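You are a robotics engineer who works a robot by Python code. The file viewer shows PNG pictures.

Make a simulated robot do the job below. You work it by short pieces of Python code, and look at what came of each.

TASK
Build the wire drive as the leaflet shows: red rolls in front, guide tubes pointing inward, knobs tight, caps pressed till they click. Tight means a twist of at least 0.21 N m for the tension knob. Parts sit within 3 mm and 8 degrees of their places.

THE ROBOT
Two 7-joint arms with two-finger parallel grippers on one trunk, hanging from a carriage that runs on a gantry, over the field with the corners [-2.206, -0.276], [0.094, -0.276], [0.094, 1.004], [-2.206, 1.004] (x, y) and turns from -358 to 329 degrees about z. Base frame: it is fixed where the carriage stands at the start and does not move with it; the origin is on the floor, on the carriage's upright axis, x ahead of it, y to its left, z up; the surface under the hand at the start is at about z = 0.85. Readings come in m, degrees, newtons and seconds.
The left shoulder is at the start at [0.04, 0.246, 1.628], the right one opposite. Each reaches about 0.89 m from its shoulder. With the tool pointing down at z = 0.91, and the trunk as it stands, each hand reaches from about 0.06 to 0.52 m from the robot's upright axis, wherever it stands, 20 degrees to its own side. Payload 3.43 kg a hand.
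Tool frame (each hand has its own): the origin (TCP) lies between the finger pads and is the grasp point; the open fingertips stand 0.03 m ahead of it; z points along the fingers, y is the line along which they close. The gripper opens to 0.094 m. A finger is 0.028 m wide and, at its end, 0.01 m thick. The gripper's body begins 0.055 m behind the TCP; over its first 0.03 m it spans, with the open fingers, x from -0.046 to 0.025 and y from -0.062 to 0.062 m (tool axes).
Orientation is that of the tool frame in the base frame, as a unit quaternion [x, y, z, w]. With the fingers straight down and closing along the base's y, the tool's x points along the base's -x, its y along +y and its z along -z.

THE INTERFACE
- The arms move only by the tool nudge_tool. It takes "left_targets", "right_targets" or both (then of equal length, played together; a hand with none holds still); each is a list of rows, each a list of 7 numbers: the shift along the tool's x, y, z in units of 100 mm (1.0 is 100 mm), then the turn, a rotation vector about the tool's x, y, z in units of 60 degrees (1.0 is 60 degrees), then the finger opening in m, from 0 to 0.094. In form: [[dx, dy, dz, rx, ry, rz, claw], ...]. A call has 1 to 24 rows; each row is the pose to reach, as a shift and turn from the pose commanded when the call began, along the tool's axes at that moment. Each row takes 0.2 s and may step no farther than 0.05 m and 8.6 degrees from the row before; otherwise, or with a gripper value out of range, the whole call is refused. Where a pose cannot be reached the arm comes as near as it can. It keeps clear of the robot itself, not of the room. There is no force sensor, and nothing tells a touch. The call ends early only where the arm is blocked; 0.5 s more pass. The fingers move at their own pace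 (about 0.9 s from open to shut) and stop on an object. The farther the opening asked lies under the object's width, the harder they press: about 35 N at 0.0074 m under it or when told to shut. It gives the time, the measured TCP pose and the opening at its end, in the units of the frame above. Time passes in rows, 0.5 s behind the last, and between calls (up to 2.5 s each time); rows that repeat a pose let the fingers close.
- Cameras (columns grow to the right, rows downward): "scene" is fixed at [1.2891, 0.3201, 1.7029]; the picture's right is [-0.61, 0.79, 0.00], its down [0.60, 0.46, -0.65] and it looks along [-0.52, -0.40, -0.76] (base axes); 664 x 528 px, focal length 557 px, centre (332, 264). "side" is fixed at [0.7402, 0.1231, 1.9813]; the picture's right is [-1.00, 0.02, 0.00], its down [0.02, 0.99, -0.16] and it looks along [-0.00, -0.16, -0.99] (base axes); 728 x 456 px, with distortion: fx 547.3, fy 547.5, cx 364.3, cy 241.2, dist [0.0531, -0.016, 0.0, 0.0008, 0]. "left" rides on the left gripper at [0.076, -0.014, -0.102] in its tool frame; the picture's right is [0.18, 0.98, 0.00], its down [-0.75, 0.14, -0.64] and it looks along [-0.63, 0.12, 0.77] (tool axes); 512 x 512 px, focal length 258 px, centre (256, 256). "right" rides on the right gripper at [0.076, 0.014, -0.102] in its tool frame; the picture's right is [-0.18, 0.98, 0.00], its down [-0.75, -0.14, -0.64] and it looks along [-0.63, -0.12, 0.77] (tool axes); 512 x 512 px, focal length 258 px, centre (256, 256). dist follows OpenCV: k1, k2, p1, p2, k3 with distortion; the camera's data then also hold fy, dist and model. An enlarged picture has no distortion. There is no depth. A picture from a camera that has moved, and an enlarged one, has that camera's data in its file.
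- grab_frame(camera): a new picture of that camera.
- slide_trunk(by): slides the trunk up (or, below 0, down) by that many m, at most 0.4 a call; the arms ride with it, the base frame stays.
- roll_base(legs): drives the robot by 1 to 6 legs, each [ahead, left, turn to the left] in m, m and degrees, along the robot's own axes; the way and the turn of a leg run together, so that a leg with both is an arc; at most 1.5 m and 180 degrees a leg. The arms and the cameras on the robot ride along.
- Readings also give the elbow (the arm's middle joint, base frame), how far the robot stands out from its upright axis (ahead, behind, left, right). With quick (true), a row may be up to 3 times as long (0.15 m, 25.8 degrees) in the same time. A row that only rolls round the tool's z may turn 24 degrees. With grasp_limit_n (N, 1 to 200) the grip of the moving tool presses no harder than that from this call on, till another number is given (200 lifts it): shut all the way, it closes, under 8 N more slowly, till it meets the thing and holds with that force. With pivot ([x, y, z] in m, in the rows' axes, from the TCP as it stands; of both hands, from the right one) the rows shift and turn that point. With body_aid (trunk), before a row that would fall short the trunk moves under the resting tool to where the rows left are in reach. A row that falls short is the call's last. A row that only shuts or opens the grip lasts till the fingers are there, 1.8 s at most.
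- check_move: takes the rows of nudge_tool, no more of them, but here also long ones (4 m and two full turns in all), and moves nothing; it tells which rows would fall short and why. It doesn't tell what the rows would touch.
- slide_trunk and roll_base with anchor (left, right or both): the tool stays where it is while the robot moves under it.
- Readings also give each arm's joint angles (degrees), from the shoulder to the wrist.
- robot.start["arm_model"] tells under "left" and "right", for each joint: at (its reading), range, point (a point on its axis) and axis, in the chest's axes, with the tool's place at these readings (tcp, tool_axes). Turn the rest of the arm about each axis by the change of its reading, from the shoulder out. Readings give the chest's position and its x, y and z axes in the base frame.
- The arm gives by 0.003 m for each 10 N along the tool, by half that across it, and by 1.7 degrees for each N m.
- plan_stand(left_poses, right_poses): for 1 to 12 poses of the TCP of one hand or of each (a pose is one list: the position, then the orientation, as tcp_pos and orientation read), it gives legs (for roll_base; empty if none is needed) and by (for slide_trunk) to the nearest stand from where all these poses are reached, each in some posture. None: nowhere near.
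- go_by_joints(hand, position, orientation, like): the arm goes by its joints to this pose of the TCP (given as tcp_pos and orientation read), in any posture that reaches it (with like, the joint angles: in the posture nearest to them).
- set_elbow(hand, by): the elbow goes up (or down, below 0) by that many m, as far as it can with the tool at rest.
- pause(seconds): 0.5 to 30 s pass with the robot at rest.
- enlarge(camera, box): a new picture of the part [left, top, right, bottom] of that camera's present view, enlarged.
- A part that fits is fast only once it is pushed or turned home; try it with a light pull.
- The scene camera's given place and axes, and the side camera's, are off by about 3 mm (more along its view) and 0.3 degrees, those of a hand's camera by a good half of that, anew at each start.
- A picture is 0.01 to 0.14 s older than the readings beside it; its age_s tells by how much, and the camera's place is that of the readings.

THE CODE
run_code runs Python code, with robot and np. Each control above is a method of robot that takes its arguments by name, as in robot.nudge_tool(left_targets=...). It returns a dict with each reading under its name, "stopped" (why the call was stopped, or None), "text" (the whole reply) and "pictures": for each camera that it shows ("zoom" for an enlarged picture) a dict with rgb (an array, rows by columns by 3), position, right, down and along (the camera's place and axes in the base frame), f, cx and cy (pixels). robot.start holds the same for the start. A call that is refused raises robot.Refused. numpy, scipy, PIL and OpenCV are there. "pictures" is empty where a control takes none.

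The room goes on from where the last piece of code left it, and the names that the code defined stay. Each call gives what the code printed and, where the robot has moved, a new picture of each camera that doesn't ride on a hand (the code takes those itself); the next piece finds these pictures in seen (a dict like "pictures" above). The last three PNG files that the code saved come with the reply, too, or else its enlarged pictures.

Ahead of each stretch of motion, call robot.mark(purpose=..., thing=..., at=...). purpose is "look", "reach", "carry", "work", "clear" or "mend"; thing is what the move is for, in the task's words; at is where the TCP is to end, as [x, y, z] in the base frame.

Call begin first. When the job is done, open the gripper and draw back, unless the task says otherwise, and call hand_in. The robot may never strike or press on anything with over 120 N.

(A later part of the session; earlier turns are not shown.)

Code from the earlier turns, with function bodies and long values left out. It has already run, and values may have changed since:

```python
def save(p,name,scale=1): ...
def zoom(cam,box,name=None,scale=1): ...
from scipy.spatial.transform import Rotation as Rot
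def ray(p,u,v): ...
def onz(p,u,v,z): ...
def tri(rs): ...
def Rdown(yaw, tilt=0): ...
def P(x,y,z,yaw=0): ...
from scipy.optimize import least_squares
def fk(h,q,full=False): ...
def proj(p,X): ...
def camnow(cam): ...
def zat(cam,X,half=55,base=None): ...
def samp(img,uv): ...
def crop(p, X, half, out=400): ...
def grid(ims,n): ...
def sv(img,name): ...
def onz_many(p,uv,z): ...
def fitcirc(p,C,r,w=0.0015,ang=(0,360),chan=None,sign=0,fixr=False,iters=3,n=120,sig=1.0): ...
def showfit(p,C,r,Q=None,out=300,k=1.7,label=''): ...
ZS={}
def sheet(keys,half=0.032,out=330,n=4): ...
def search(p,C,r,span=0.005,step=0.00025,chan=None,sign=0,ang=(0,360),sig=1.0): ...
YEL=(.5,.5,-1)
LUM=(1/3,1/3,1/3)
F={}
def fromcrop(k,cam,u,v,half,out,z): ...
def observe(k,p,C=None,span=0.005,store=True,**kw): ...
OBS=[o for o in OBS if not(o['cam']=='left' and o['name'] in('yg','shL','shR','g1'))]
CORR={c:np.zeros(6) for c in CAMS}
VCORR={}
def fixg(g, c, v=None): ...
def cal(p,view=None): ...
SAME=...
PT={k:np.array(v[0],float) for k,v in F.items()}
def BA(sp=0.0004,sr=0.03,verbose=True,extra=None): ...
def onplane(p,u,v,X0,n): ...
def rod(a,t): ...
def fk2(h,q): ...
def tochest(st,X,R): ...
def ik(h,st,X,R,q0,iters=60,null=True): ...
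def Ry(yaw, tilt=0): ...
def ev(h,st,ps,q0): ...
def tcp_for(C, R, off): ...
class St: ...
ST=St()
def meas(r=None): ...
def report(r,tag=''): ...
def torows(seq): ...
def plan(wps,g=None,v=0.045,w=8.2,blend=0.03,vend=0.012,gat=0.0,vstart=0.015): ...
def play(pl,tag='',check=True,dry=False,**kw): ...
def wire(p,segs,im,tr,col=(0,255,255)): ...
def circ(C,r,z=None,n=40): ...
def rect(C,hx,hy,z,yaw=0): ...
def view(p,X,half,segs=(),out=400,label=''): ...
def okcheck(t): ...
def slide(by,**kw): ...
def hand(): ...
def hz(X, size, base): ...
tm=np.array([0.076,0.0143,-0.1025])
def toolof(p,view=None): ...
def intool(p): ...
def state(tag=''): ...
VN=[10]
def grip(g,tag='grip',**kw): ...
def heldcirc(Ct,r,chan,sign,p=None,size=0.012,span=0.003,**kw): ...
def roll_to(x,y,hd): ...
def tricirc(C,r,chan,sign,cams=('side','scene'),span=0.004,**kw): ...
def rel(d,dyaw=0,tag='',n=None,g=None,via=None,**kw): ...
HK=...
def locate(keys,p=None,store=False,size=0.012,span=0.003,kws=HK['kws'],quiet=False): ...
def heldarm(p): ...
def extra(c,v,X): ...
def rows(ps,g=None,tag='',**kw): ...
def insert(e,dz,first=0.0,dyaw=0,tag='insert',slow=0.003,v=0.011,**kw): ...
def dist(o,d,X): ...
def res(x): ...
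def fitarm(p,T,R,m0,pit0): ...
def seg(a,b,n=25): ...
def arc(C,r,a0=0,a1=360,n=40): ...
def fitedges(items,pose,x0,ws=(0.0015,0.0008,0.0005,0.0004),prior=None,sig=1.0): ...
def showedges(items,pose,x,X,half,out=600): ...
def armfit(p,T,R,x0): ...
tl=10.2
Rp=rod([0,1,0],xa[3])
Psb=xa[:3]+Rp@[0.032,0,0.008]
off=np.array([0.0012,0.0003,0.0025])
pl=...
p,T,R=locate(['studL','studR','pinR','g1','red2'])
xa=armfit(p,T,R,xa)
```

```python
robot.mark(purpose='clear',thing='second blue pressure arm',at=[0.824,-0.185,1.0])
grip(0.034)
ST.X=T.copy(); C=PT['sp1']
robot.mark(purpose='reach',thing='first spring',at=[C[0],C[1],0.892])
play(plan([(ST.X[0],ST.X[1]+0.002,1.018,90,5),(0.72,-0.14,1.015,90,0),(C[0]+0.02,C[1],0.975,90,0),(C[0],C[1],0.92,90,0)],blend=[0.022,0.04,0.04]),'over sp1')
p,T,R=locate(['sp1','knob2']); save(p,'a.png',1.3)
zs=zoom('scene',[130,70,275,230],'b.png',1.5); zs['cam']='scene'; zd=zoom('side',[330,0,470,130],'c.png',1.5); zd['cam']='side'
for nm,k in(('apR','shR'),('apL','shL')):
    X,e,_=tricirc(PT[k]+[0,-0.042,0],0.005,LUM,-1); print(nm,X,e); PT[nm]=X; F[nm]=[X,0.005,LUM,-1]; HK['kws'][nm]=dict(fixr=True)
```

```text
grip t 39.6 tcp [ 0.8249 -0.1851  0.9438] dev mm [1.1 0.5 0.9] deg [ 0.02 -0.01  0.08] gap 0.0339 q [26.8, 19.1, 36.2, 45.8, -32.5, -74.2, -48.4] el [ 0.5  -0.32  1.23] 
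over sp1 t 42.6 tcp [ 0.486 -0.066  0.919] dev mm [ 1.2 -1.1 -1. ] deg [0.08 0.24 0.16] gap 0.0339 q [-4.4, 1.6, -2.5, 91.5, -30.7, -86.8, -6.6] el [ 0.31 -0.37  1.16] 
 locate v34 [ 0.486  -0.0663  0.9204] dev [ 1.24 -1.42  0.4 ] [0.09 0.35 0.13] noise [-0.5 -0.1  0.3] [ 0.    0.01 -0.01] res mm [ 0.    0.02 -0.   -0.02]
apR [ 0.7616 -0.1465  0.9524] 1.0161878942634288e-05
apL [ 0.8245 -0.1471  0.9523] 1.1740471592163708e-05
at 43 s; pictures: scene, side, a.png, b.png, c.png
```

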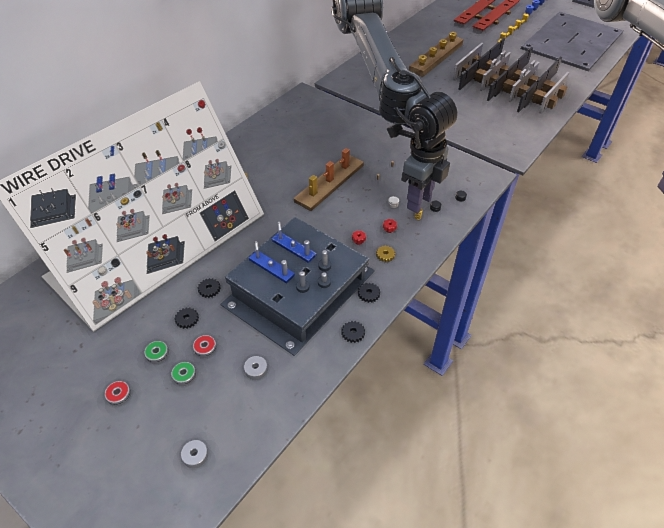

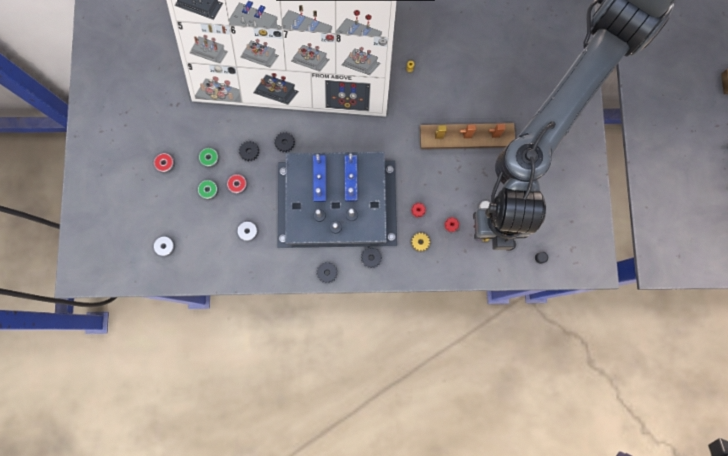

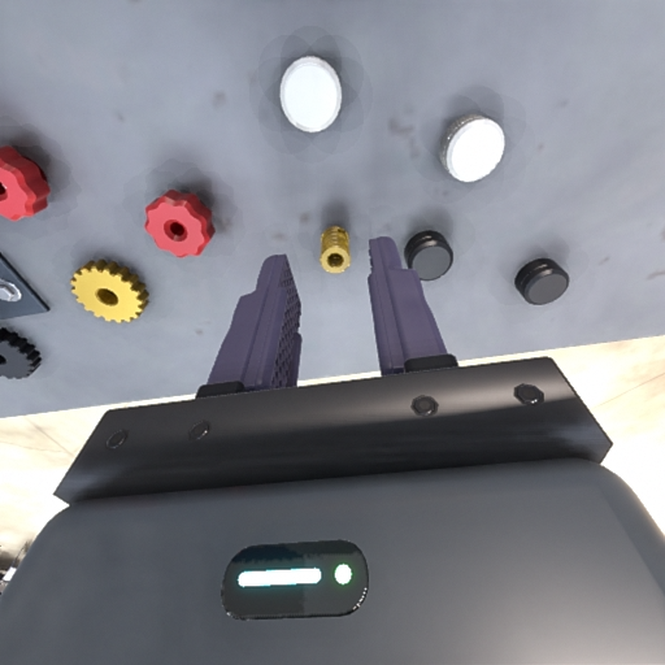

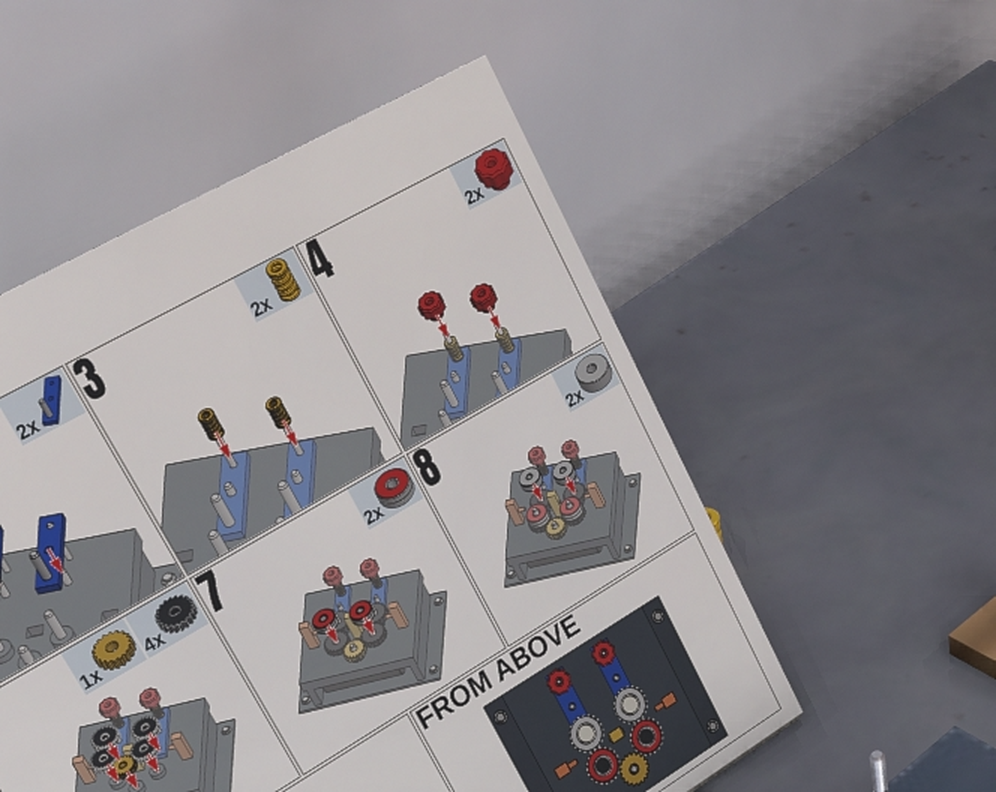

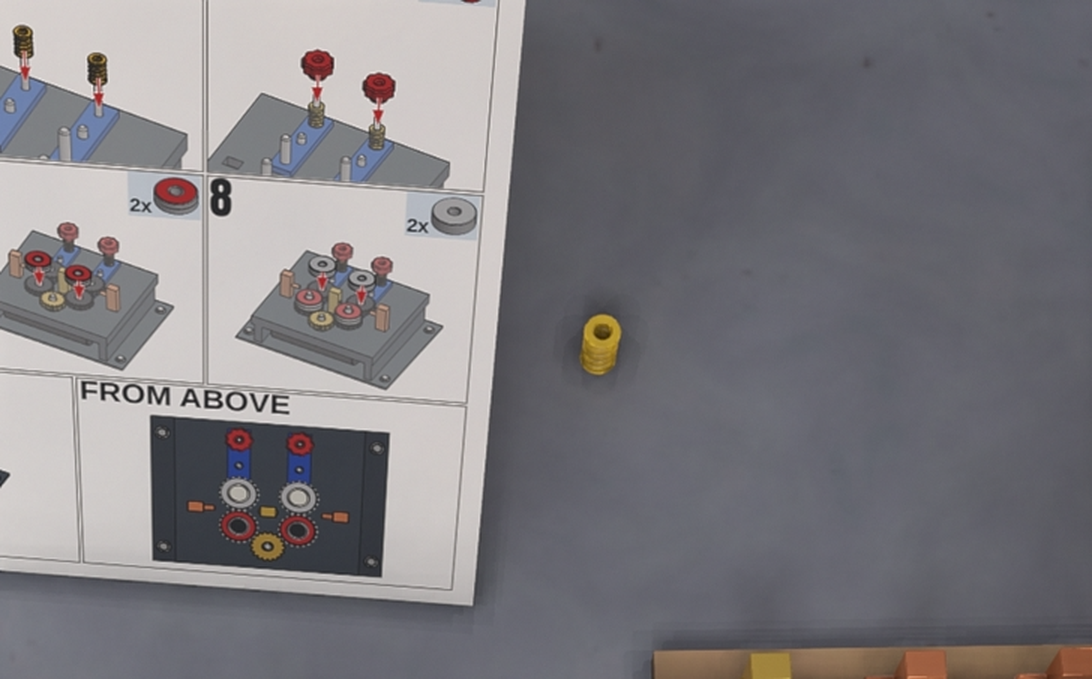

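```python
a=cal(zs);b=cal(zd)
L0=tri([ray(a,802/1.5,712/1.5),ray(b,473/1.5,602/1.5)]);L1=tri([ray(a,601/1.5,341/1.5),ray(b,483/1.5,191/1.5)]);L2=tri([ray(a,694/1.5,532/1.5),ray(b,466/1.5,404/1.5)]);L3=tri([ray(a,401/1.5,452/1.5),ray(b,205/1.5,172/1.5)])
nL=np.cross(L1[0]-L2[0],L3[0]-L1[0]);nL/=np.linalg.norm(nL)
print(L0,L1,L2,L3,nL,'top',onplane(a,486/1.5,55/1.5,L1[0],nL))
p,T,R=locate(['sp1','knob2','yg'],store=True); ST.X=T.copy(); C=PT['sp1']
play(plan([(C[0],C[1],C[2]+0.018,90)],vend=0.006),'at sp1')
p,T,R=locate(['sp1','knob2','yg']); SPt=R.T@(PT['sp1']-T); print('in tool',SPt*1000); ST.X=T.copy()
assert abs(SPt[0])<0.004 and abs(SPt[1])<0.004
grip(0.009)
p=hand(); o=heldcirc([SPt[0],0,SPt[2]],0.0036,LUM,1,p); print(o[0]*1000,o[1]*1000); o2=heldcirc([SPt[0],0,SPt[2]],0.0074,YEL,-1,p,ang=[(120,240),(-50,50)]); print(o2[0]*1000,o2[1]*1000)
sv(np.hstack([o[3],o2[3]]),'b.png'); save(o[4],'a.png')
```

```text
(array([ 0.6848, -0.3355,  0.8549]), [np.float64(0.0006530239472279277), np.float64(0.0006530239472278052)]) (array([ 0.6857, -0.4261,  1.0131]), [np.float64(0.00041072624604530136), np.float64(0.00041072624604512604)]) (array([ 0.6899, -0.3819,  0.937 ]), [np.float64(0.00024825037780112664), np.float64(0.0002482503778009651)]) (array([ 0.7856, -0.4352,  1.0139]), [np.float64(0.00035979905428858323), np.float64(0.0003597990542886496)]) [0.0744 0.8605 0.504 ] top [ 0.6699 -0.484   1.1143]
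 locate v35 [ 0.486  -0.0663  0.9204] dev [ 1.23 -1.43  0.41] [0.09 0.35 0.15] noise [-0.5 -0.1  0.3] [0.01 0.   0.  ] res mm [-0.    0.02 -0.   -0.04  0.01  0.02]
at sp1 t 43.3 tcp [ 0.4858 -0.0638  0.891 ] dev mm [ 1.   1.1 -0.8] deg [0.08 0.24 0.16] gap 0.0339 q [-3.1, 4.1, -6.0, 85.9, -28.5, -81.5, -5.4] el [ 0.32 -0.37  1.16] 
 locate v36 [ 0.4849 -0.0646  0.8914] dev [ 0.05  0.33 -0.43] [0.09 0.3  0.16] noise [-1.3 -0.5  0.6] [ 0.    0.04 -0.06] res mm [ 0.01  0.09 -0.01 -0.06  0.   -0.02]
in tool [ 0.3574 -0.038  17.5667]
grip t 44.3 tcp [ 0.484  -0.0644  0.8907] dev mm [-0.9  0.2 -0.7] deg [0.08 0.24 0.16] gap 0.0133 q [-3.2, 4.1, -6.1, 86.1, -28.5, -81.5, -5.3] el [ 0.32 -0.37  1.16] 
[-0.3416 -0.0564 17.5667] 3.3634438375654176
[ 2.3757  1.1278 17.5667] 7.553524746961281
at 44 s; pictures: scene, side, b.png, a.png
```

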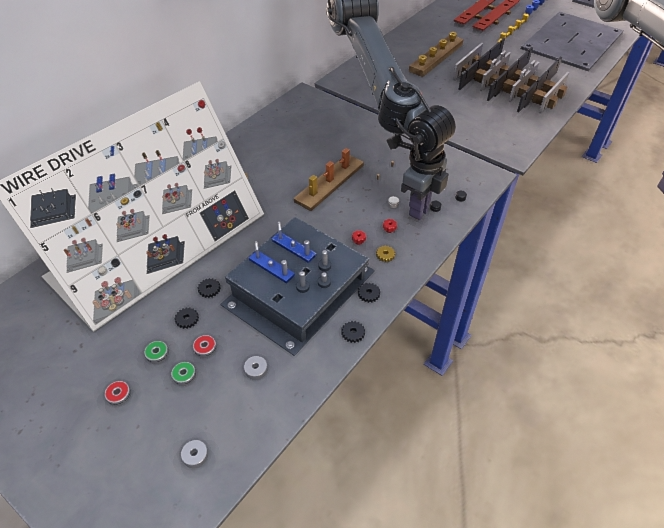

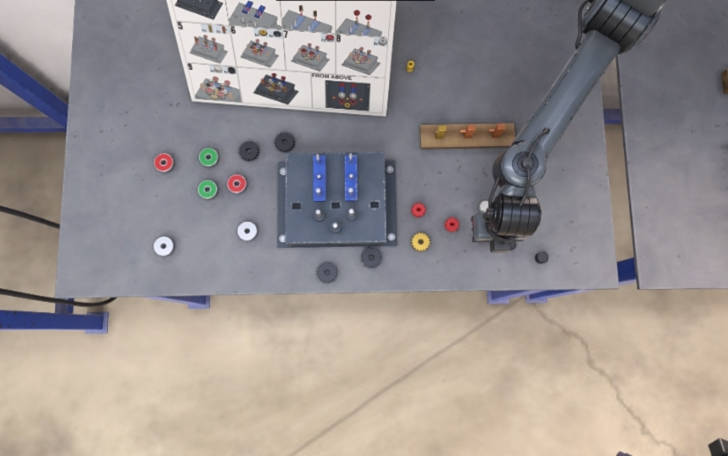

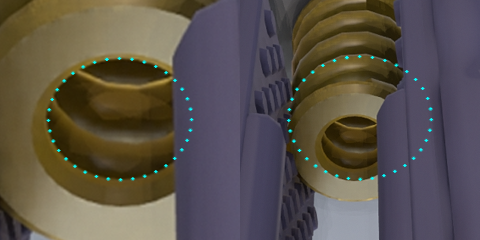

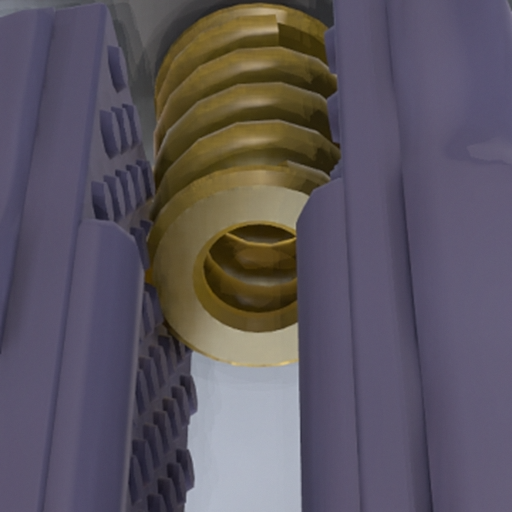

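```python
tgt=PT['studR']+[0,0,0.049]
robot.mark(purpose='carry',thing='first spring',at=[tgt[0],tgt[1],0.961])
play(plan([(ST.X[0],ST.X[1],0.935,90),(0.64,-0.16,1.0,90),(tgt[0]-0.01,tgt[1],1.03,90),(tgt[0],tgt[1],tgt[2],90)],blend=[0.03,0.05,0.018],vend=0.006),'over studR')
p,T,R=locate(['studL','pinL','apL','g2','knob1','yg'])
def springfit(p,T,R,x0):
    t0=T+R@x0[:3]
    zh=cal(hz(t0+[0,0,-0.01],0.02,p),p['view']); zs=cal(zat('scene',t0-[0,0,0.02],half=28))
    pose=lambda x:(T+R@x[:3],R@rod([0,1,0],x[3]))
    items=[(zh,[arc([0,0,0],0.00365,130,360,30),arc([0,0,0],0.0071,150,215,15),arc([0,0,0.0228],0.0074,-50,30,20)])]
    t,Rr=pose(x0); d=Rr.T@(zs['position']-t); a=np.degrees(np.arctan2(d[1],d[0]))
    items.append((zs,[arc([0,0,0.0228],0.0074,a+SA[0],a+SA[1],25)]))
    x,e=fitedges(items,pose,x0,prior=[0.002,0.0003,0.0007,0.1]); t,Rr=pose(x); B=t+Rr@[0,0,0.0232]
    print(' spring in tool',x[:3]*1000,np.degrees(x[3]),'res',e,'top',t,'bottom',B)
    sv(showedges(items,pose,x,t-[0,0,0.015],0.025,600),'a.png'); return x,B
SA=(-70,70)
xs,B=springfit(p,T,R,np.r_[-0.0005,0,0.0176,0]); print((PT['studR']-B)*1000)
```

```text
over studR t 46.9 tcp [ 0.7596 -0.2155  1.0089] dev mm [-1.4 -1.8 -2.4] deg [0.08 0.41 0.16] gap 0.0133 q [17.0, 8.0, 41.1, 78.1, -38.5, -98.2, -43.0] el [ 0.42 -0.32  1.19] 
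 locate v37 [ 0.7605 -0.2169  1.0087] dev [-0.47 -3.27 -2.6 ] [0.14 0.55 0.18] noise [ 0.9 -0.1 -0.8] [-0.06  0.21  0.04] res mm [ 0.61  0.11 -0.6   0.43 -1.6  -0.98  0.06 -0.03  0.08 -0.02  0.01 -0.04]
 spring in tool [-0.1945  0.0105 16.4819] 0.675982086154076 res 0.07321627522629115 top [ 0.7604 -0.2167  0.9922] bottom [ 0.7601 -0.2169  0.9691]
[ 0.8595  3.2577 -6.7232]
at 47 s; pictures: scene, side, a.png
```

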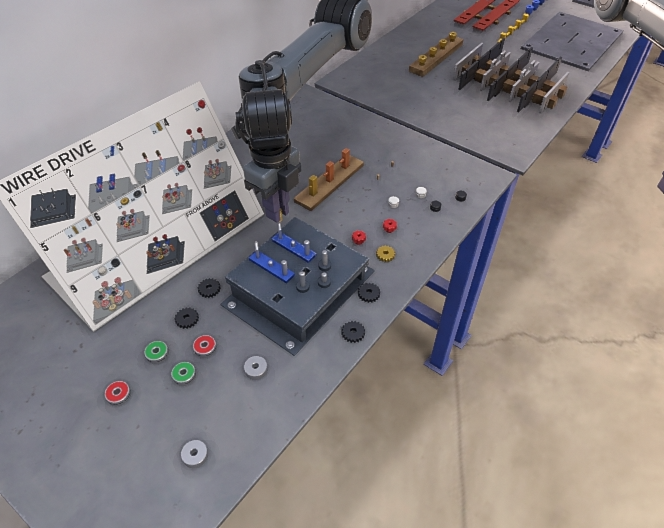

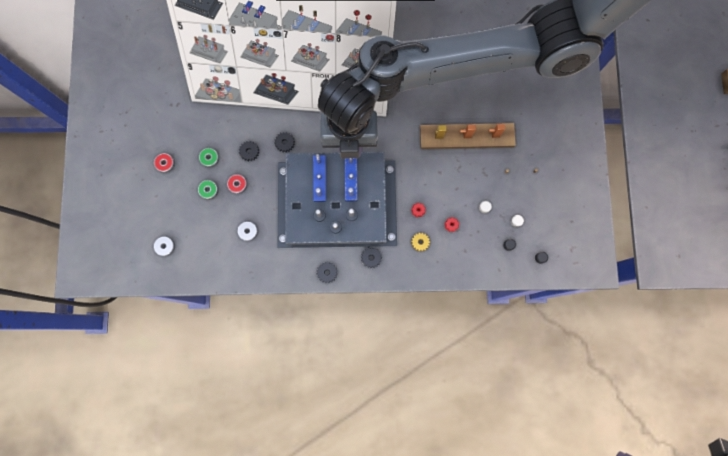

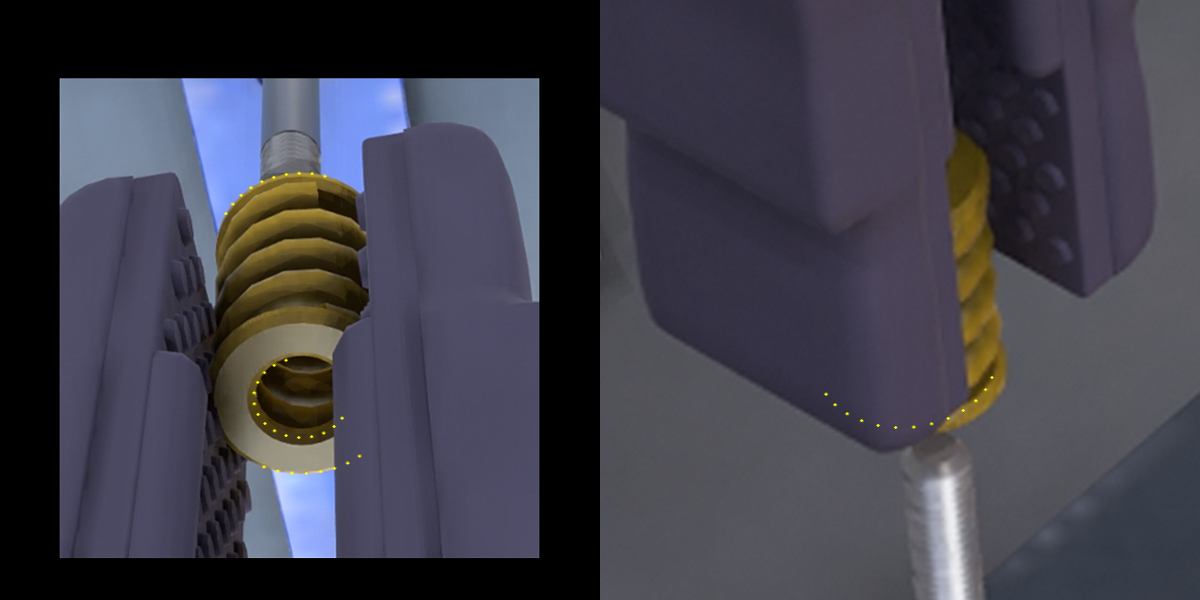

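```python
save(p,'a.png',1.5); sv(grid(list(ST.ims),6),'b.png')
ims=[view(cal(hz(PT[k],0.012,p)),PT[k],0.008,[circ(PT[k],F[k][1])],260,k) for k in('studL','pinL','apL','shL','shC')]; sv(grid(ims,5),'c.png')
```

```text
at 47 s; pictures: a.png, b.png, c.png
```

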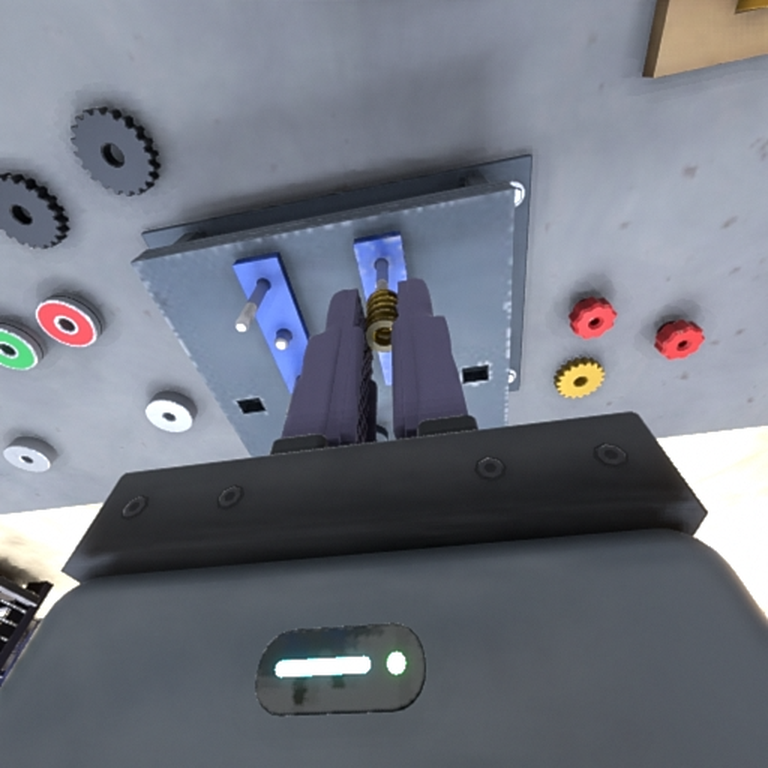

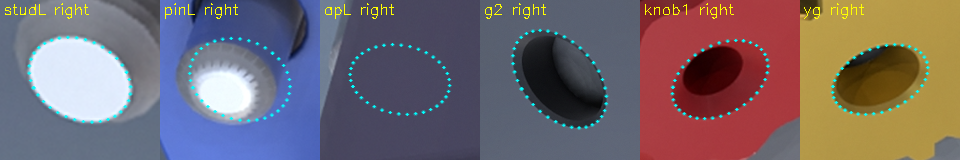

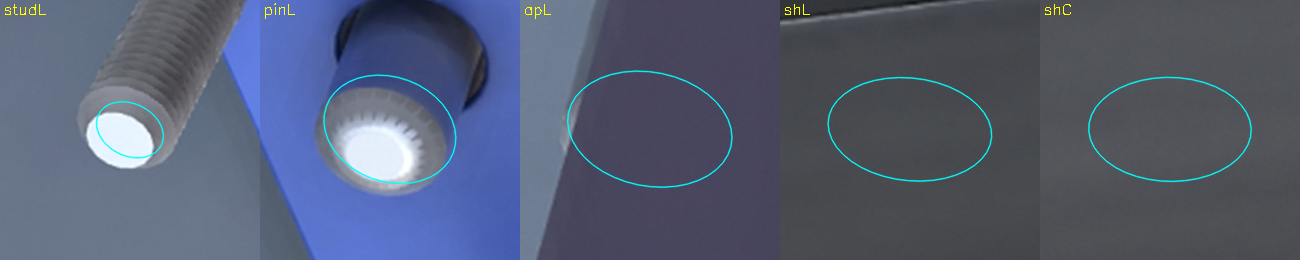

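```python
def hitbox(o,d,lo,hi):
    with np.errstate(divide='ignore',invalid='ignore'):
        t0=(np.array(lo)-o)/d; t1=(np.array(hi)-o)/d
    a=np.minimum(t0,t1).max(); b=np.maximum(t0,t1).min(); return a<b and b>0 and a<0.999
def visible(k,p,T,R,gap):
    X=PT[k]; r=F[k][1]*1.15+0.0005; c=cal(p)
    for dx,dy in((r,0),(-r,0),(0,r),(0,-r)):
        Y=X+[dx,dy,0]; uv=proj(c,Y)[0]
        if (Y-c['position'])@c['along']<0.03 or uv.min()<3 or uv.max()>509: return False
        d=R.T@(Y-T)-tm; h=gap/2
        for lo,hi in(([-.015,-h-.011,0],[.015,h+.011,.034]),([-.017,-h-.016,-.056],[.017,h+.016,.001]),([-.046,-.062,-.13],[.025,.062,-.054])):
            if lo[2]>-0.1 and gap>0.025:
                if hitbox(tm,d,lo,[hi[0],-h+.002,hi[2]]) or hitbox(tm,d,[lo[0],h-.002,lo[2]],hi): return False
            elif hitbox(tm,d,lo,hi): return False
        if hitbox(c['position'],Y-c['position'],[.693,-.236,.85],[.893,-.05,.9115]): return False
    v=(c['position']-X); return v[2]/np.linalg.norm(v)>0.42
def rectcurves(hx,hy,z=0,m=0.0008):
    return [seg([hx,-hy+m,z],[hx,hy-m,z],14),seg([-hx,-hy+m,z],[-hx,hy-m,z],14),seg([-hx+m,hy,z],[hx-m,hy,z],18),seg([-hx+m,-hy,z],[hx-m,-hy,z],18)]
_obs=observe
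def observe(k,p,C=None,span=0.005,store=True,**kw):
    if not k.startswith('slot'): return _obs(k,p,C,span,store,**kw)
    C=np.array(PT[k] if C is None else C); items=[(p,[(c,LUM) for c in rectcurves(0.0086,0.0066)])]; pose=lambda x:(C+[x[0],x[1],0],np.eye(3))
    x,e=fitedges(items,pose,[0,0],ws=(max(span,0.002),0.001,0.0005,0.0004)); C2=pose(x)[0]
    o=dict(name=k,cam=p['cam'],g={a:b for a,b in p.items() if a!='rgb'},uv=proj(p,C2)[0],r=0,e=e,C=C2)
    if store: OBS.append(o)
    return o,showedges(items,pose,x,C2,0.016,160)
for k,x in(('slotL',0.8709),('slotC',0.7929),('slotR',0.7149)):
    PT[k]=np.array([x,-0.1257,0.9123]); F[k]=[PT[k],0.009,LUM,1]
    for cam in('side','scene'):
        if (k,cam)==('slotC','scene'): continue
        z=ZS[k,cam]; o,im=observe(k,z,C=onz(z,*proj(cal(z),PT[k])[0],PT[k][2]),span=0.002); o['view']=cam+'0'; print(k,cam,o['e'])
SAME.append(('slotL','slotC','slotR'))
BA(sp=0.0008,sr=0.05,extra=extra,verbose=False); print({k:PT[k] for k in('slotL','slotC','slotR','studL','studR','shL','shR','shC','pinL','pinR')})
for k in('pinL','pinR','apL','apR'): F[k][2]=(-1,0,1);F[k][3]=1
LM={'studL','studR','pinL','pinR','shL','shR','shC','slotL','slotC','slotR','g1','g2','g3','g4','yg','red1','red2','grn1','grn2','grey1','grey2','knob1','knob2','sp2'}
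def locate(keys=None,p=None,store=False,size=0.012,span=0.003,also=(),nmax=9):
    p=p or hand(); VN[0]+=1; vw='v%d'%VN[0]; os_=[];ims=[]; T,R=toolof(p)
    if keys is None:
        keys=[k for k in LM|set(also) if visible(k,p,T,R,ST.r['right_finger_gap'])]; keys=sorted(keys,key=lambda k:np.linalg.norm(PT[k]-T))[:nmax]
    for k in keys:
        z=hz(PT[k],max(size,F[k][1]*1.4),p); c=cal(z); uv=proj(c,PT[k])[0]; C=onz(z,*uv,PT[k][2])
        try: o,im=observe(k,z,C=C,span=span,store=False,**HK['kws'].get(k,{}))
        except Exception as ex: continue
        if not np.isfinite(o['e']): continue
        o['view']=vw; os_.append(o); ims.append(im)
    def res(t):
        r=[]
        for o in os_:
            g=fixg(o['g'],CORR['right'],t); d=(PT[o['name']]-g['position'])@g['along']
            r.append((proj(g,PT[o['name']])[0]-o['uv'])*d/g['f']/0.00007)
        return np.r_[np.concatenate(r),t[:3]/0.001,t[3:]/np.radians(0.06)]
    dropped=[]
    while True:
        s=least_squares(res,np.zeros(6),x_scale=1e-3,loss='soft_l1',f_scale=1); rr=np.linalg.norm(s.fun[:-6].reshape(-1,2),axis=1)*0.07
        if rr.max()<0.2 or len(os_)<=2: break
        i=rr.argmax(); dropped.append((os_[i]['name'],round(rr[i],2))); os_.pop(i)
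    VCORR[vw]=s.x; T,R=toolof(p,vw); p['view']=vw
    print(' locate',T,'dev',((T-ST.X)*1000).round(2),np.degrees(Rot.from_matrix(R@ST.R.T).as_rotvec()).round(2),'noise',(s.x[:3]*1000).round(1),np.degrees(s.x[3:]).round(2),[o['name'] for o in os_],'max res',rr.max().round(2),'dropped',dropped)
    if store: OBS.extend(os_)
    ST.ims=ims
    return p,T,R
p,T,R=locate(store=True); sv(grid(list(ST.ims),5),'b.png')
def springfit(p,T,R,x0,zs_=0.0176,sc=None):
    t0=T+R@x0[:3]
    zh=cal(hz(t0+[0,0,-0.01],0.02,p),p['view']); zs=cal(zat('scene',t0-[0,0,0.02],half=28))
    pose=lambda x:(T+R@x[:3],R@rod([0,1,0],x[3]))
    items=[(zh,[arc([0,0,0],0.0037,150,360,30),arc([0,0,0],0.0072,165,225,15),arc([0,0,0.0226],0.0074,-50,30,20)])]
    if sc is not None:
        t,Rr=pose(x0); d=Rr.T@(zs['position']-t); a=np.degrees(np.arctan2(d[1],d[0]))
        items.append((zs,[arc([0,0,0.023],0.0074,a+sc[0],a+sc[1],25)]))
    x,e=fitedges(items,pose,x0,prior=[0.002,0.0005,0.0001,0.1],ws=(0.001,0.0006,0.0004)); t,Rr=pose(x); B=t+Rr@[0,0,0.0232]
    print(' spring in tool',x[:3]*1000,np.degrees(x[3]),'res',e,'top',t,'bottom',B)
    sv(showedges(items,pose,x,t-[0,0,0.015],0.025,600),'a.png'); return x,B
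xs,B=springfit(p,T,R,np.r_[-0.0008,0,0.0176,0],sc=(30,80)); print((PT['studR']-B)*1000)
```

```text
slotL side 0.04616198413628357
slotL scene 0.038966392561139554
slotC side 0.026492121409276682
slotR side 0.04069764709066494
slotR scene 0.05415600356410174
{'slotL': array([ 0.8708, -0.1256,  0.9123]), 'slotC': array([ 0.793 , -0.1256,  0.9123]), 'slotR': array([ 0.7151, -0.1256,  0.9123]), 'studL': array([ 0.825 , -0.2136,  0.9623]), 'studR': array([ 0.761 , -0.2137,  0.9623]), 'shL': array([ 0.8249, -0.1047,  0.9523]), 'shR': array([ 0.761 , -0.1047,  0.9522]), 'shC': array([ 0.793 , -0.0807,  0.9367]), 'pinL': array([ 0.825 , -0.1816,  0.9288]), 'pinR': array([ 0.761 , -0.1817,  0.9288])}
 locate [ 0.7597 -0.2168  1.0087] dev [-1.25 -3.12 -2.58] [0.13 0.36 0.12] noise [-0.3  0.1 -0.8] [-0.07  0.02 -0.02] ['studL', 'pinL', 'knob1', 'g2', 'yg', 'g1', 'knob2', 'red2'] max res 0.05 dropped [('slotL', np.float64(0.22))]
 spring in tool [-2.7066 -0.3332 19.7191] 3.967975869542056 res 0.09328128165272867 top [ 0.7599 -0.214   0.989 ] bottom [ 0.7598 -0.2156  0.9659]
[ 1.2365  1.9218 -3.5935]
at 47 s; pictures: b.png, a.png
```

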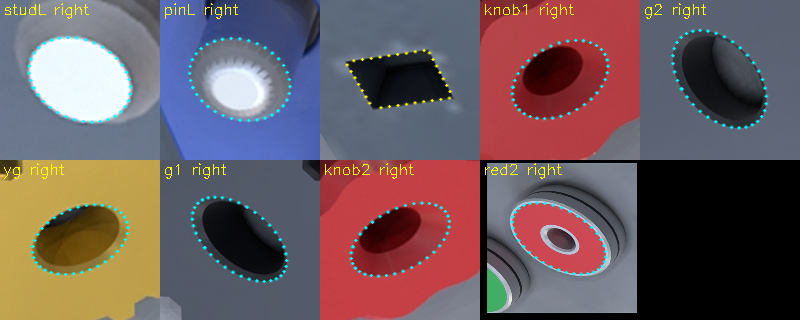

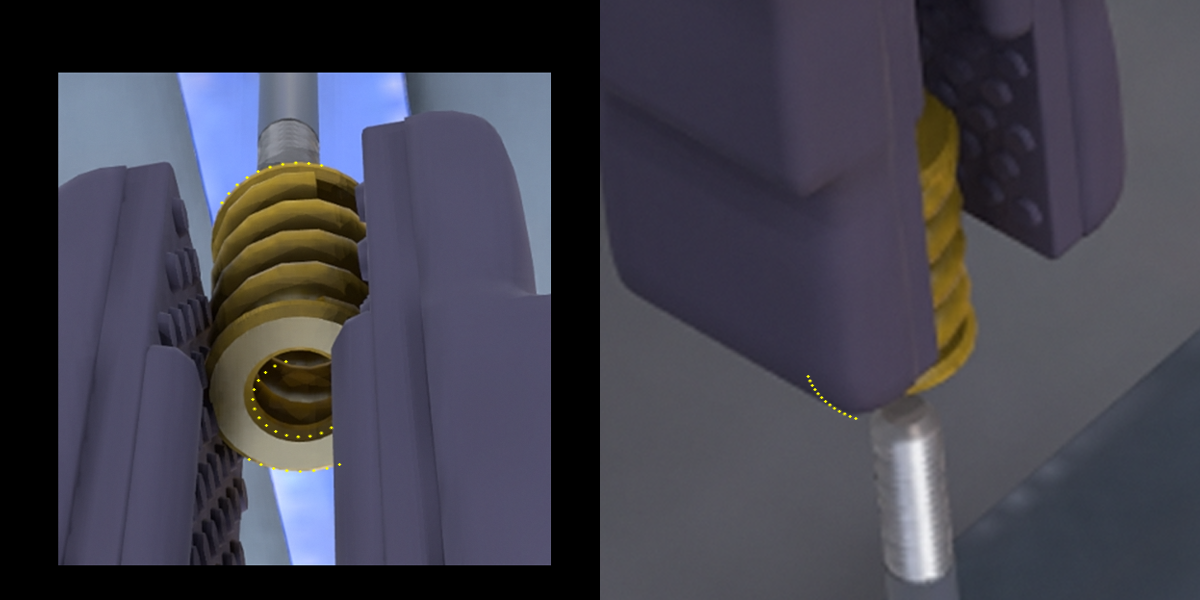

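```python
for r0,ang in((0.0043,(130,380)),(0.007,(150,375))):
    o=heldcirc([-0.0003,0,0.0176],r0,LUM,1 if r0<0.005 else -1,p,span=0.001,ang=ang,w=0.0005); print(o[0]*1000,o[1]*1000,o[2])
    if r0<0.005: RI=o[1]
    else: RO=o[1]
def springfit(p,T,R,x0,sc=None):
    t0=T+R@x0[:3]
    zh=cal(hz(t0+[0,0,-0.01],0.02,p),p['view']); zs=cal(zat('scene',t0-[0,0,0.02],half=28))
    pose=lambda x:(T+R@x[:3],R@rod([0,1,0],x[3]))
    items=[(zh,[arc([0,0,0],RI,140,370,30),arc([0,0,0],RO,260,370,20),arc([0,0,0.0224],0.0073,-50,30,20)])]
    if sc is not None:
        t,Rr=pose(x0); d=Rr.T@(zs['position']-t); a=np.degrees(np.arctan2(d[1],d[0]))
        items.append((zs,[arc([0,0,0.0226],0.0073,a+sc[0],a+sc[1],25)]))
    x,e=fitedges(items,pose,x0,prior=[0.002,0.0005,0.0001,0.1],ws=(0.001,0.0006,0.0004)); t,Rr=pose(x); B=t+Rr@[0,0,0.023]
    print(' spring in tool',x[:3]*1000,np.degrees(x[3]),'res',e,'top',t,'bottom',B)
    sv(showedges(items,pose,x,t-[0,0,0.015],0.025,600),'a.png'); return x,B
xs,B=springfit(p,T,R,np.r_[-0.0003,0,0.0176,0],sc=(-75,-15)); print((PT['studR']-B)*1000)
```

```text
[-1.1664 -0.1951 17.6   ] 4.1084105408836455 0.03352713661704688
[ 0.5946 -0.2427 17.6   ] 6.610273546361169 0.05668882162841163
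 spring in tool [-0.401  -0.09   16.5403] 1.9591008804871364 res 0.07433764242645344 top [ 0.7597 -0.2163  0.9922] bottom [ 0.7596 -0.2171  0.9692]
[ 1.4553  3.4161 -6.9283]
at 47 s; pictures: a.png
```

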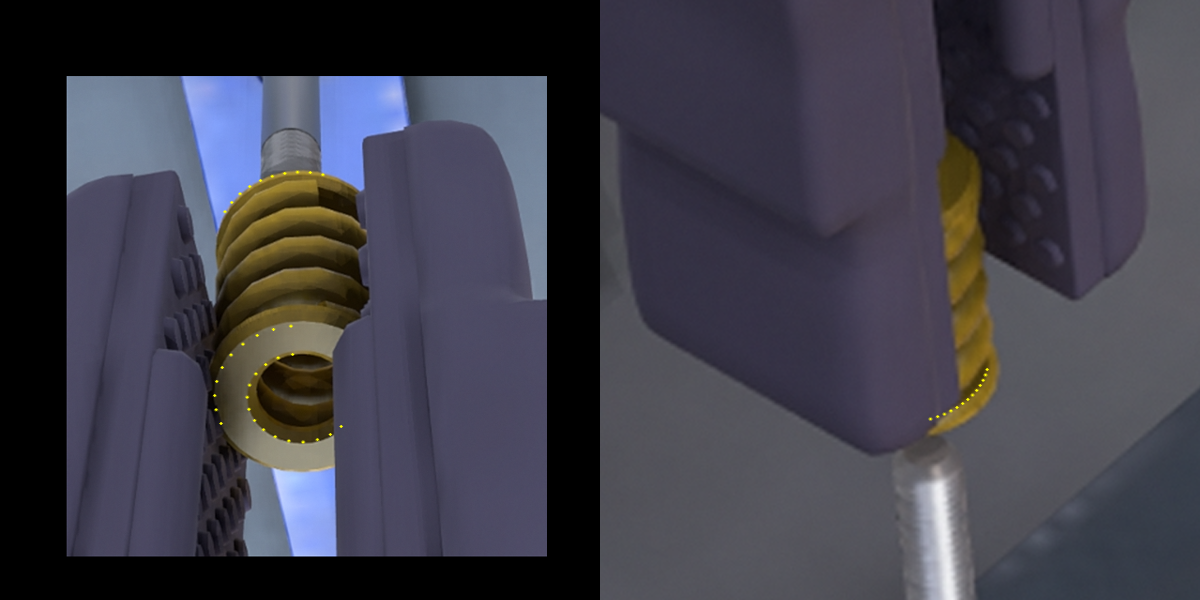

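```python
def springfit(p,T,R,x0,sc=None,pit0=0):
    t0=T+R@x0[:3]
    zh=cal(hz(t0+[0,0,-0.01],0.02,p),p['view']); zs=cal(zat('scene',t0-[0,0,0.02],half=28))
    pose=lambda x:(T+R@x[:3],R@rod([0,1,0],x[3]))
    items=[(zh,[arc([0,0,0],0.0041,140,370,30),(arc([0,0,0.0004],0.0073,170,215,12),YEL),(arc([0,0,0.0222],0.0073,-45,30,20),YEL)])]
    if sc is not None:
        t,Rr=pose(x0); d=Rr.T@(zs['position']-t); a=np.degrees(np.arctan2(d[1],d[0]))
        items.append((zs,[(arc([0,0,0.0228],0.0073,a+sc[0],a+sc[1],25),YEL)]))
    x,e=fitedges(items,pose,x0,prior=[0.002,0.0005,0.00003,0.1],ws=(0.001,0.0006,0.0004)); t,Rr=pose(x); B=t+Rr@[0,0,0.023]
    print(' spring in tool',x[:3]*1000,np.degrees(x[3]),'res',e,'top',t,'bottom',B)
    sv(showedges(items,pose,x,t-[0,0,0.015],0.025,600),'a.png'); return x,B
xs,B=springfit(p,T,R,np.r_[-0.00117,-0.0001,0.0176,0.04],sc=(-75,-15)); print((PT['studR']-B)*1000)
```

```text
spring in tool [-1.5613 -0.1003 17.8361] 4.033710962337428 res 0.0435408692537173 top [ 0.7597 -0.2152  0.9909] bottom [ 0.7596 -0.2167  0.968 ]
[ 1.4537  3.0846 -5.6768]
at 47 s; pictures: a.png
```

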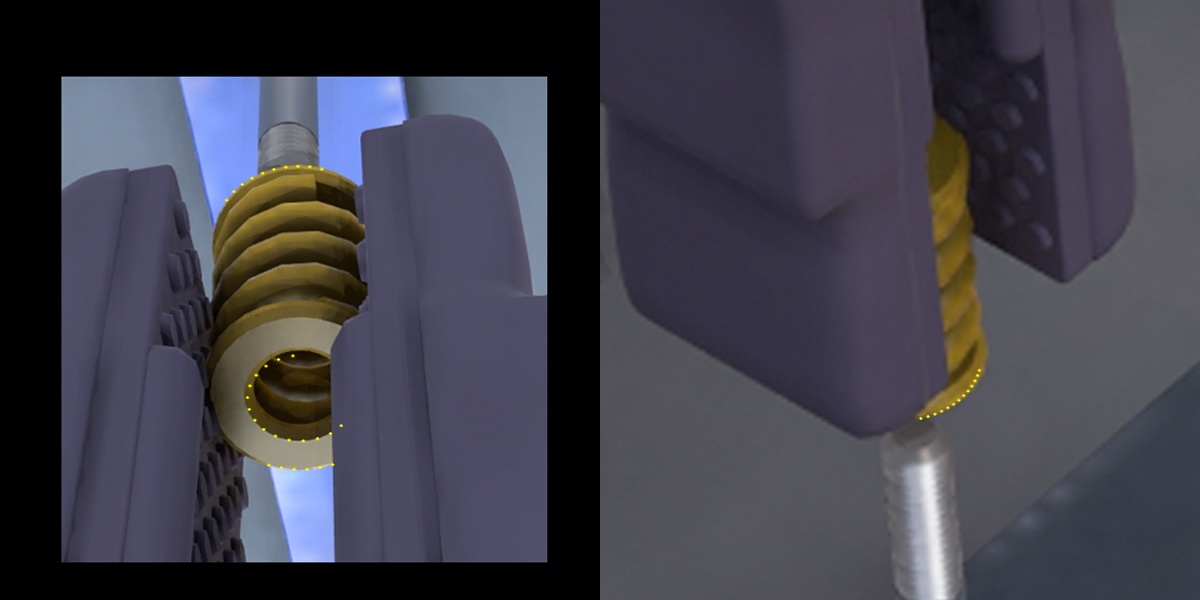

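```python
ST.X=T.copy(); Bt=xs[:3]+rod([0,1,0],xs[3])@[0,0,0.023]; tl=3.0
def goto_pt(Pt,W,T,R,yaw=None,tilt=None):
    """aim that puts the tool point Pt at W, given the true pose T,R now"""
    yaw=ST.yaw if yaw is None else yaw; tilt=ST.tilt if tilt is None else tilt
    Rn=R@ST.R.T@Ry(yaw,tilt); return np.r_[ST.X+(np.array(W)-Rn@Pt-T),yaw,tilt]
a=goto_pt(Bt,PT['studR']+[0,0,0.0045],T,R,tilt=tl); b=goto_pt(Bt,PT['studR']+[0,0,0.0015],T,R,tilt=tl)
play([(a,ST.g),(b,ST.g)],'fine')
p,T,R=locate(); B=T+R@Bt; print((PT['studR']-B)*1000)
xs2,B2=springfit(p,T,R,xs,sc=(-75,-15)); print((PT['studR']-B2)*1000)
```

```text
fine t 47.7 tcp [ 0.762  -0.2132  1.005 ] dev mm [0.8 2.6 0.5] deg [-0.    0.24  0.17] gap 0.0133 q [17.7, 7.0, 43.5, 77.7, -39.1, -96.6, -44.5] el [ 0.42 -0.31  1.19] 
 locate [ 0.7612 -0.2128  1.006 ] dev [-0.05  2.98  1.47] [0.02 0.21 0.15] noise [-1.2  0.6  0.3] [-0.09  0.05  0.01] ['studL', 'pinL', 'knob1', 'g2', 'yg', 'knob2', 'red2', 'grey2'] max res 0.06 dropped [('slotL', np.float64(0.21))]
[-0.0594 -2.9024 -2.9692]
 spring in tool [-1.6078 -0.0358 17.8404] 4.2310078669705815 res 0.05940425428757531 top [ 0.7611 -0.2103  0.9883] bottom [ 0.761  -0.2108  0.9653]
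[ 0.005  -2.8697 -2.9692]
at 48 s; pictures: scene, side, a.png
```

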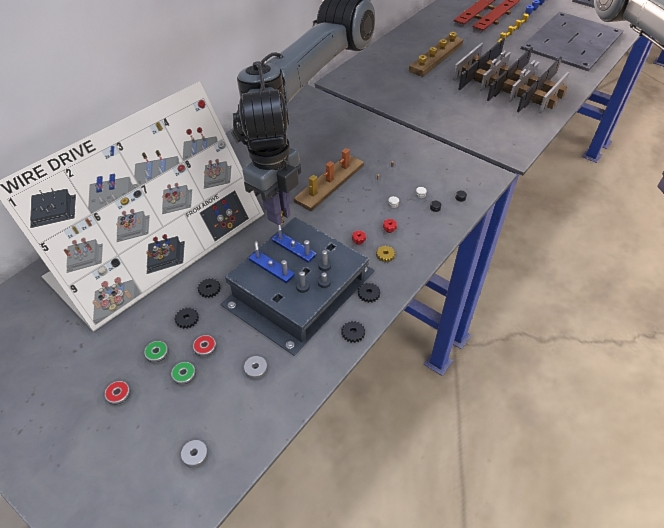

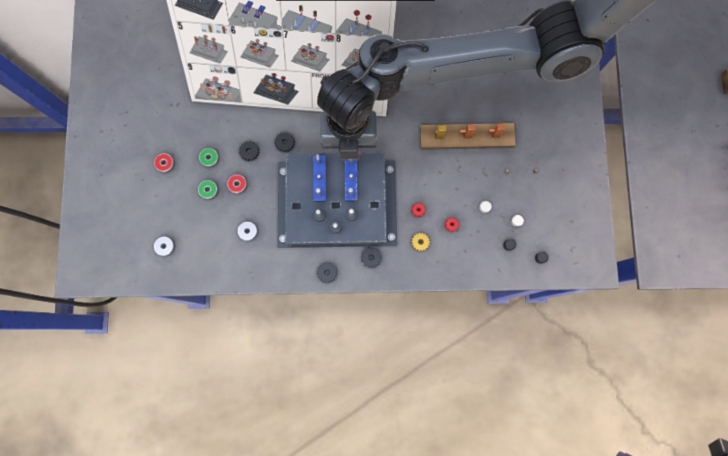

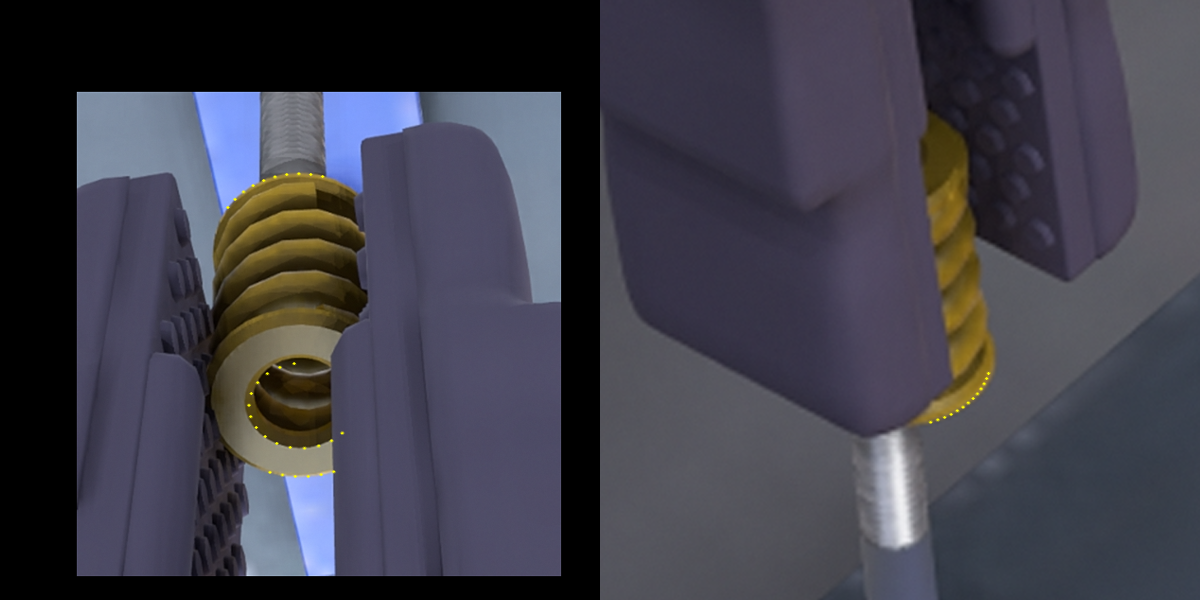

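```python
rows([(0,-0.0027,-0.0005),(0,-0.0027,-0.002)],tag='fine')
p,T,R=locate(); B=T+R@Bt; print((PT['studR']-B)*1000)
```

```text
fine t 48.3 tcp [ 0.7615 -0.215   1.0041] dev mm [0.3 3.5 1.6] deg [-0.    0.24  0.17] gap 0.0133 q [17.4, 7.1, 43.7, 77.6, -39.1, -96.4, -44.6] el [ 0.43 -0.31  1.19] 
 locate [ 0.761  -0.2153  1.0043] dev [-0.21  3.18  1.78] [-0.01  0.21  0.14] noise [ 0.2 -0.6 -0.3] [-0.07  0.   -0.02] ['studL', 'pinL', 'knob1', 'g2', 'yg', 'knob2', 'red2', 'grey2'] max res 0.07 dropped [('slotL', np.float64(0.21))]
[ 0.0959 -0.39   -1.2701]
at 48 s; pictures: scene, side, 527_zoom.png, 528_zoom.png, 529_zoom.png
```

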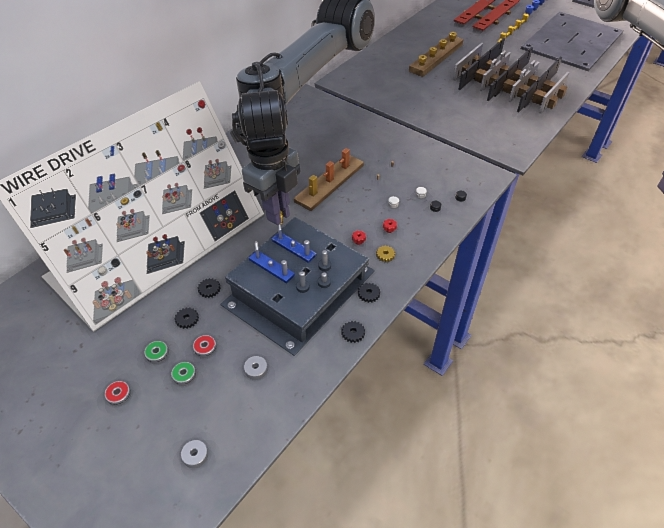

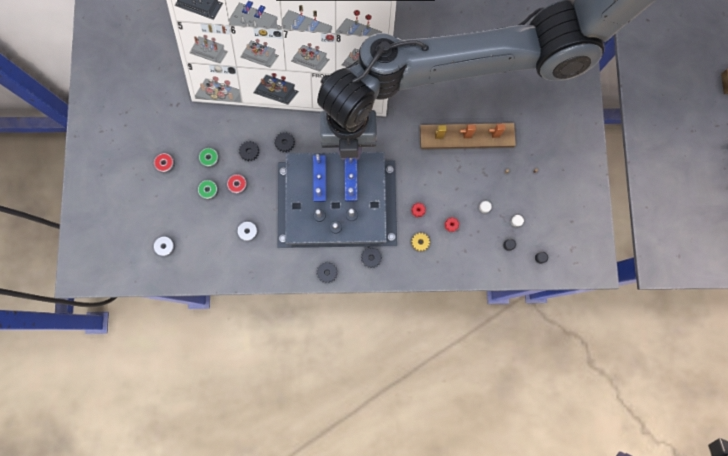

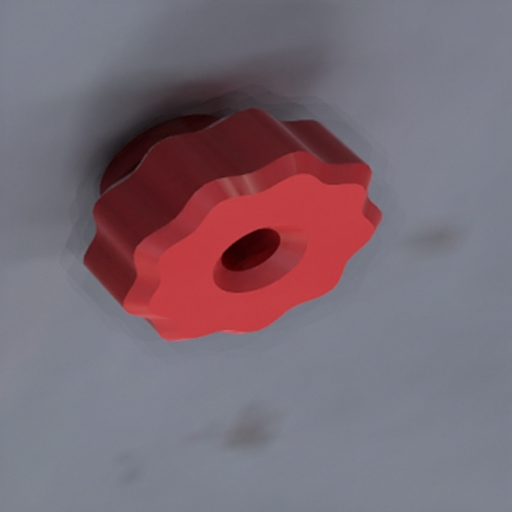

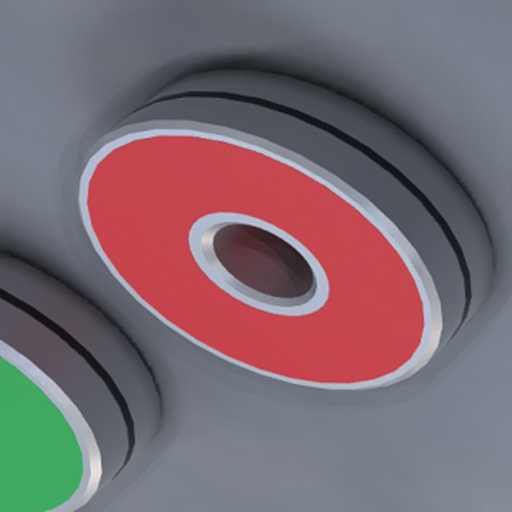

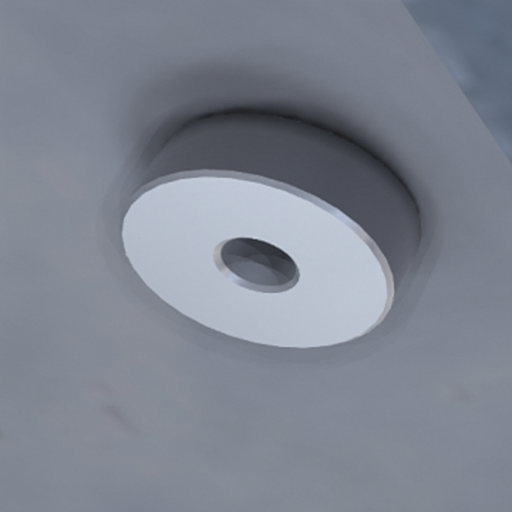

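```python
insert([0.0001,-0.0004],0.024,first=0.002,v=0.006)
p,T,R=locate(); B=T+R@Bt; print((PT['studR']-B)*1000)
xs2,B2=springfit(p,T,R,xs,sc=(-75,-15)); print((PT['studR']-B2)*1000)
```

```text
insert t 49.8 tcp [ 0.7631 -0.2151  0.9857] dev mm [1.8 3.8 7.2] deg [-0.16  0.4   0.17] gap 0.0133 q [16.6, 8.7, 41.7, 74.1, -38.2, -92.8, -43.9] el [ 0.43 -0.32  1.19] 
 locate [ 0.7619 -0.2154  0.9853] dev [0.58 3.5  6.75] [-0.09  0.41  0.18] noise [-0.4 -0.2 -0.4] [ 0.02 -0.02 -0.09] ['studL', 'pinL', 'slotL', 'g2', 'knob1', 'yg', 'knob2', 'red2', 'grey2'] max res 0.2 dropped []
[-0.6435 -0.2503 17.7555]
 spring in tool [-1.6219  0.0201 17.8357] 4.218963015273259 res 0.06259563869632616 top [ 0.7617 -0.2129  0.9675] bottom [ 0.7616 -0.2134  0.9445]
[-0.5232 -0.2361 17.7495]
at 50 s; pictures: scene, side, a.png
```

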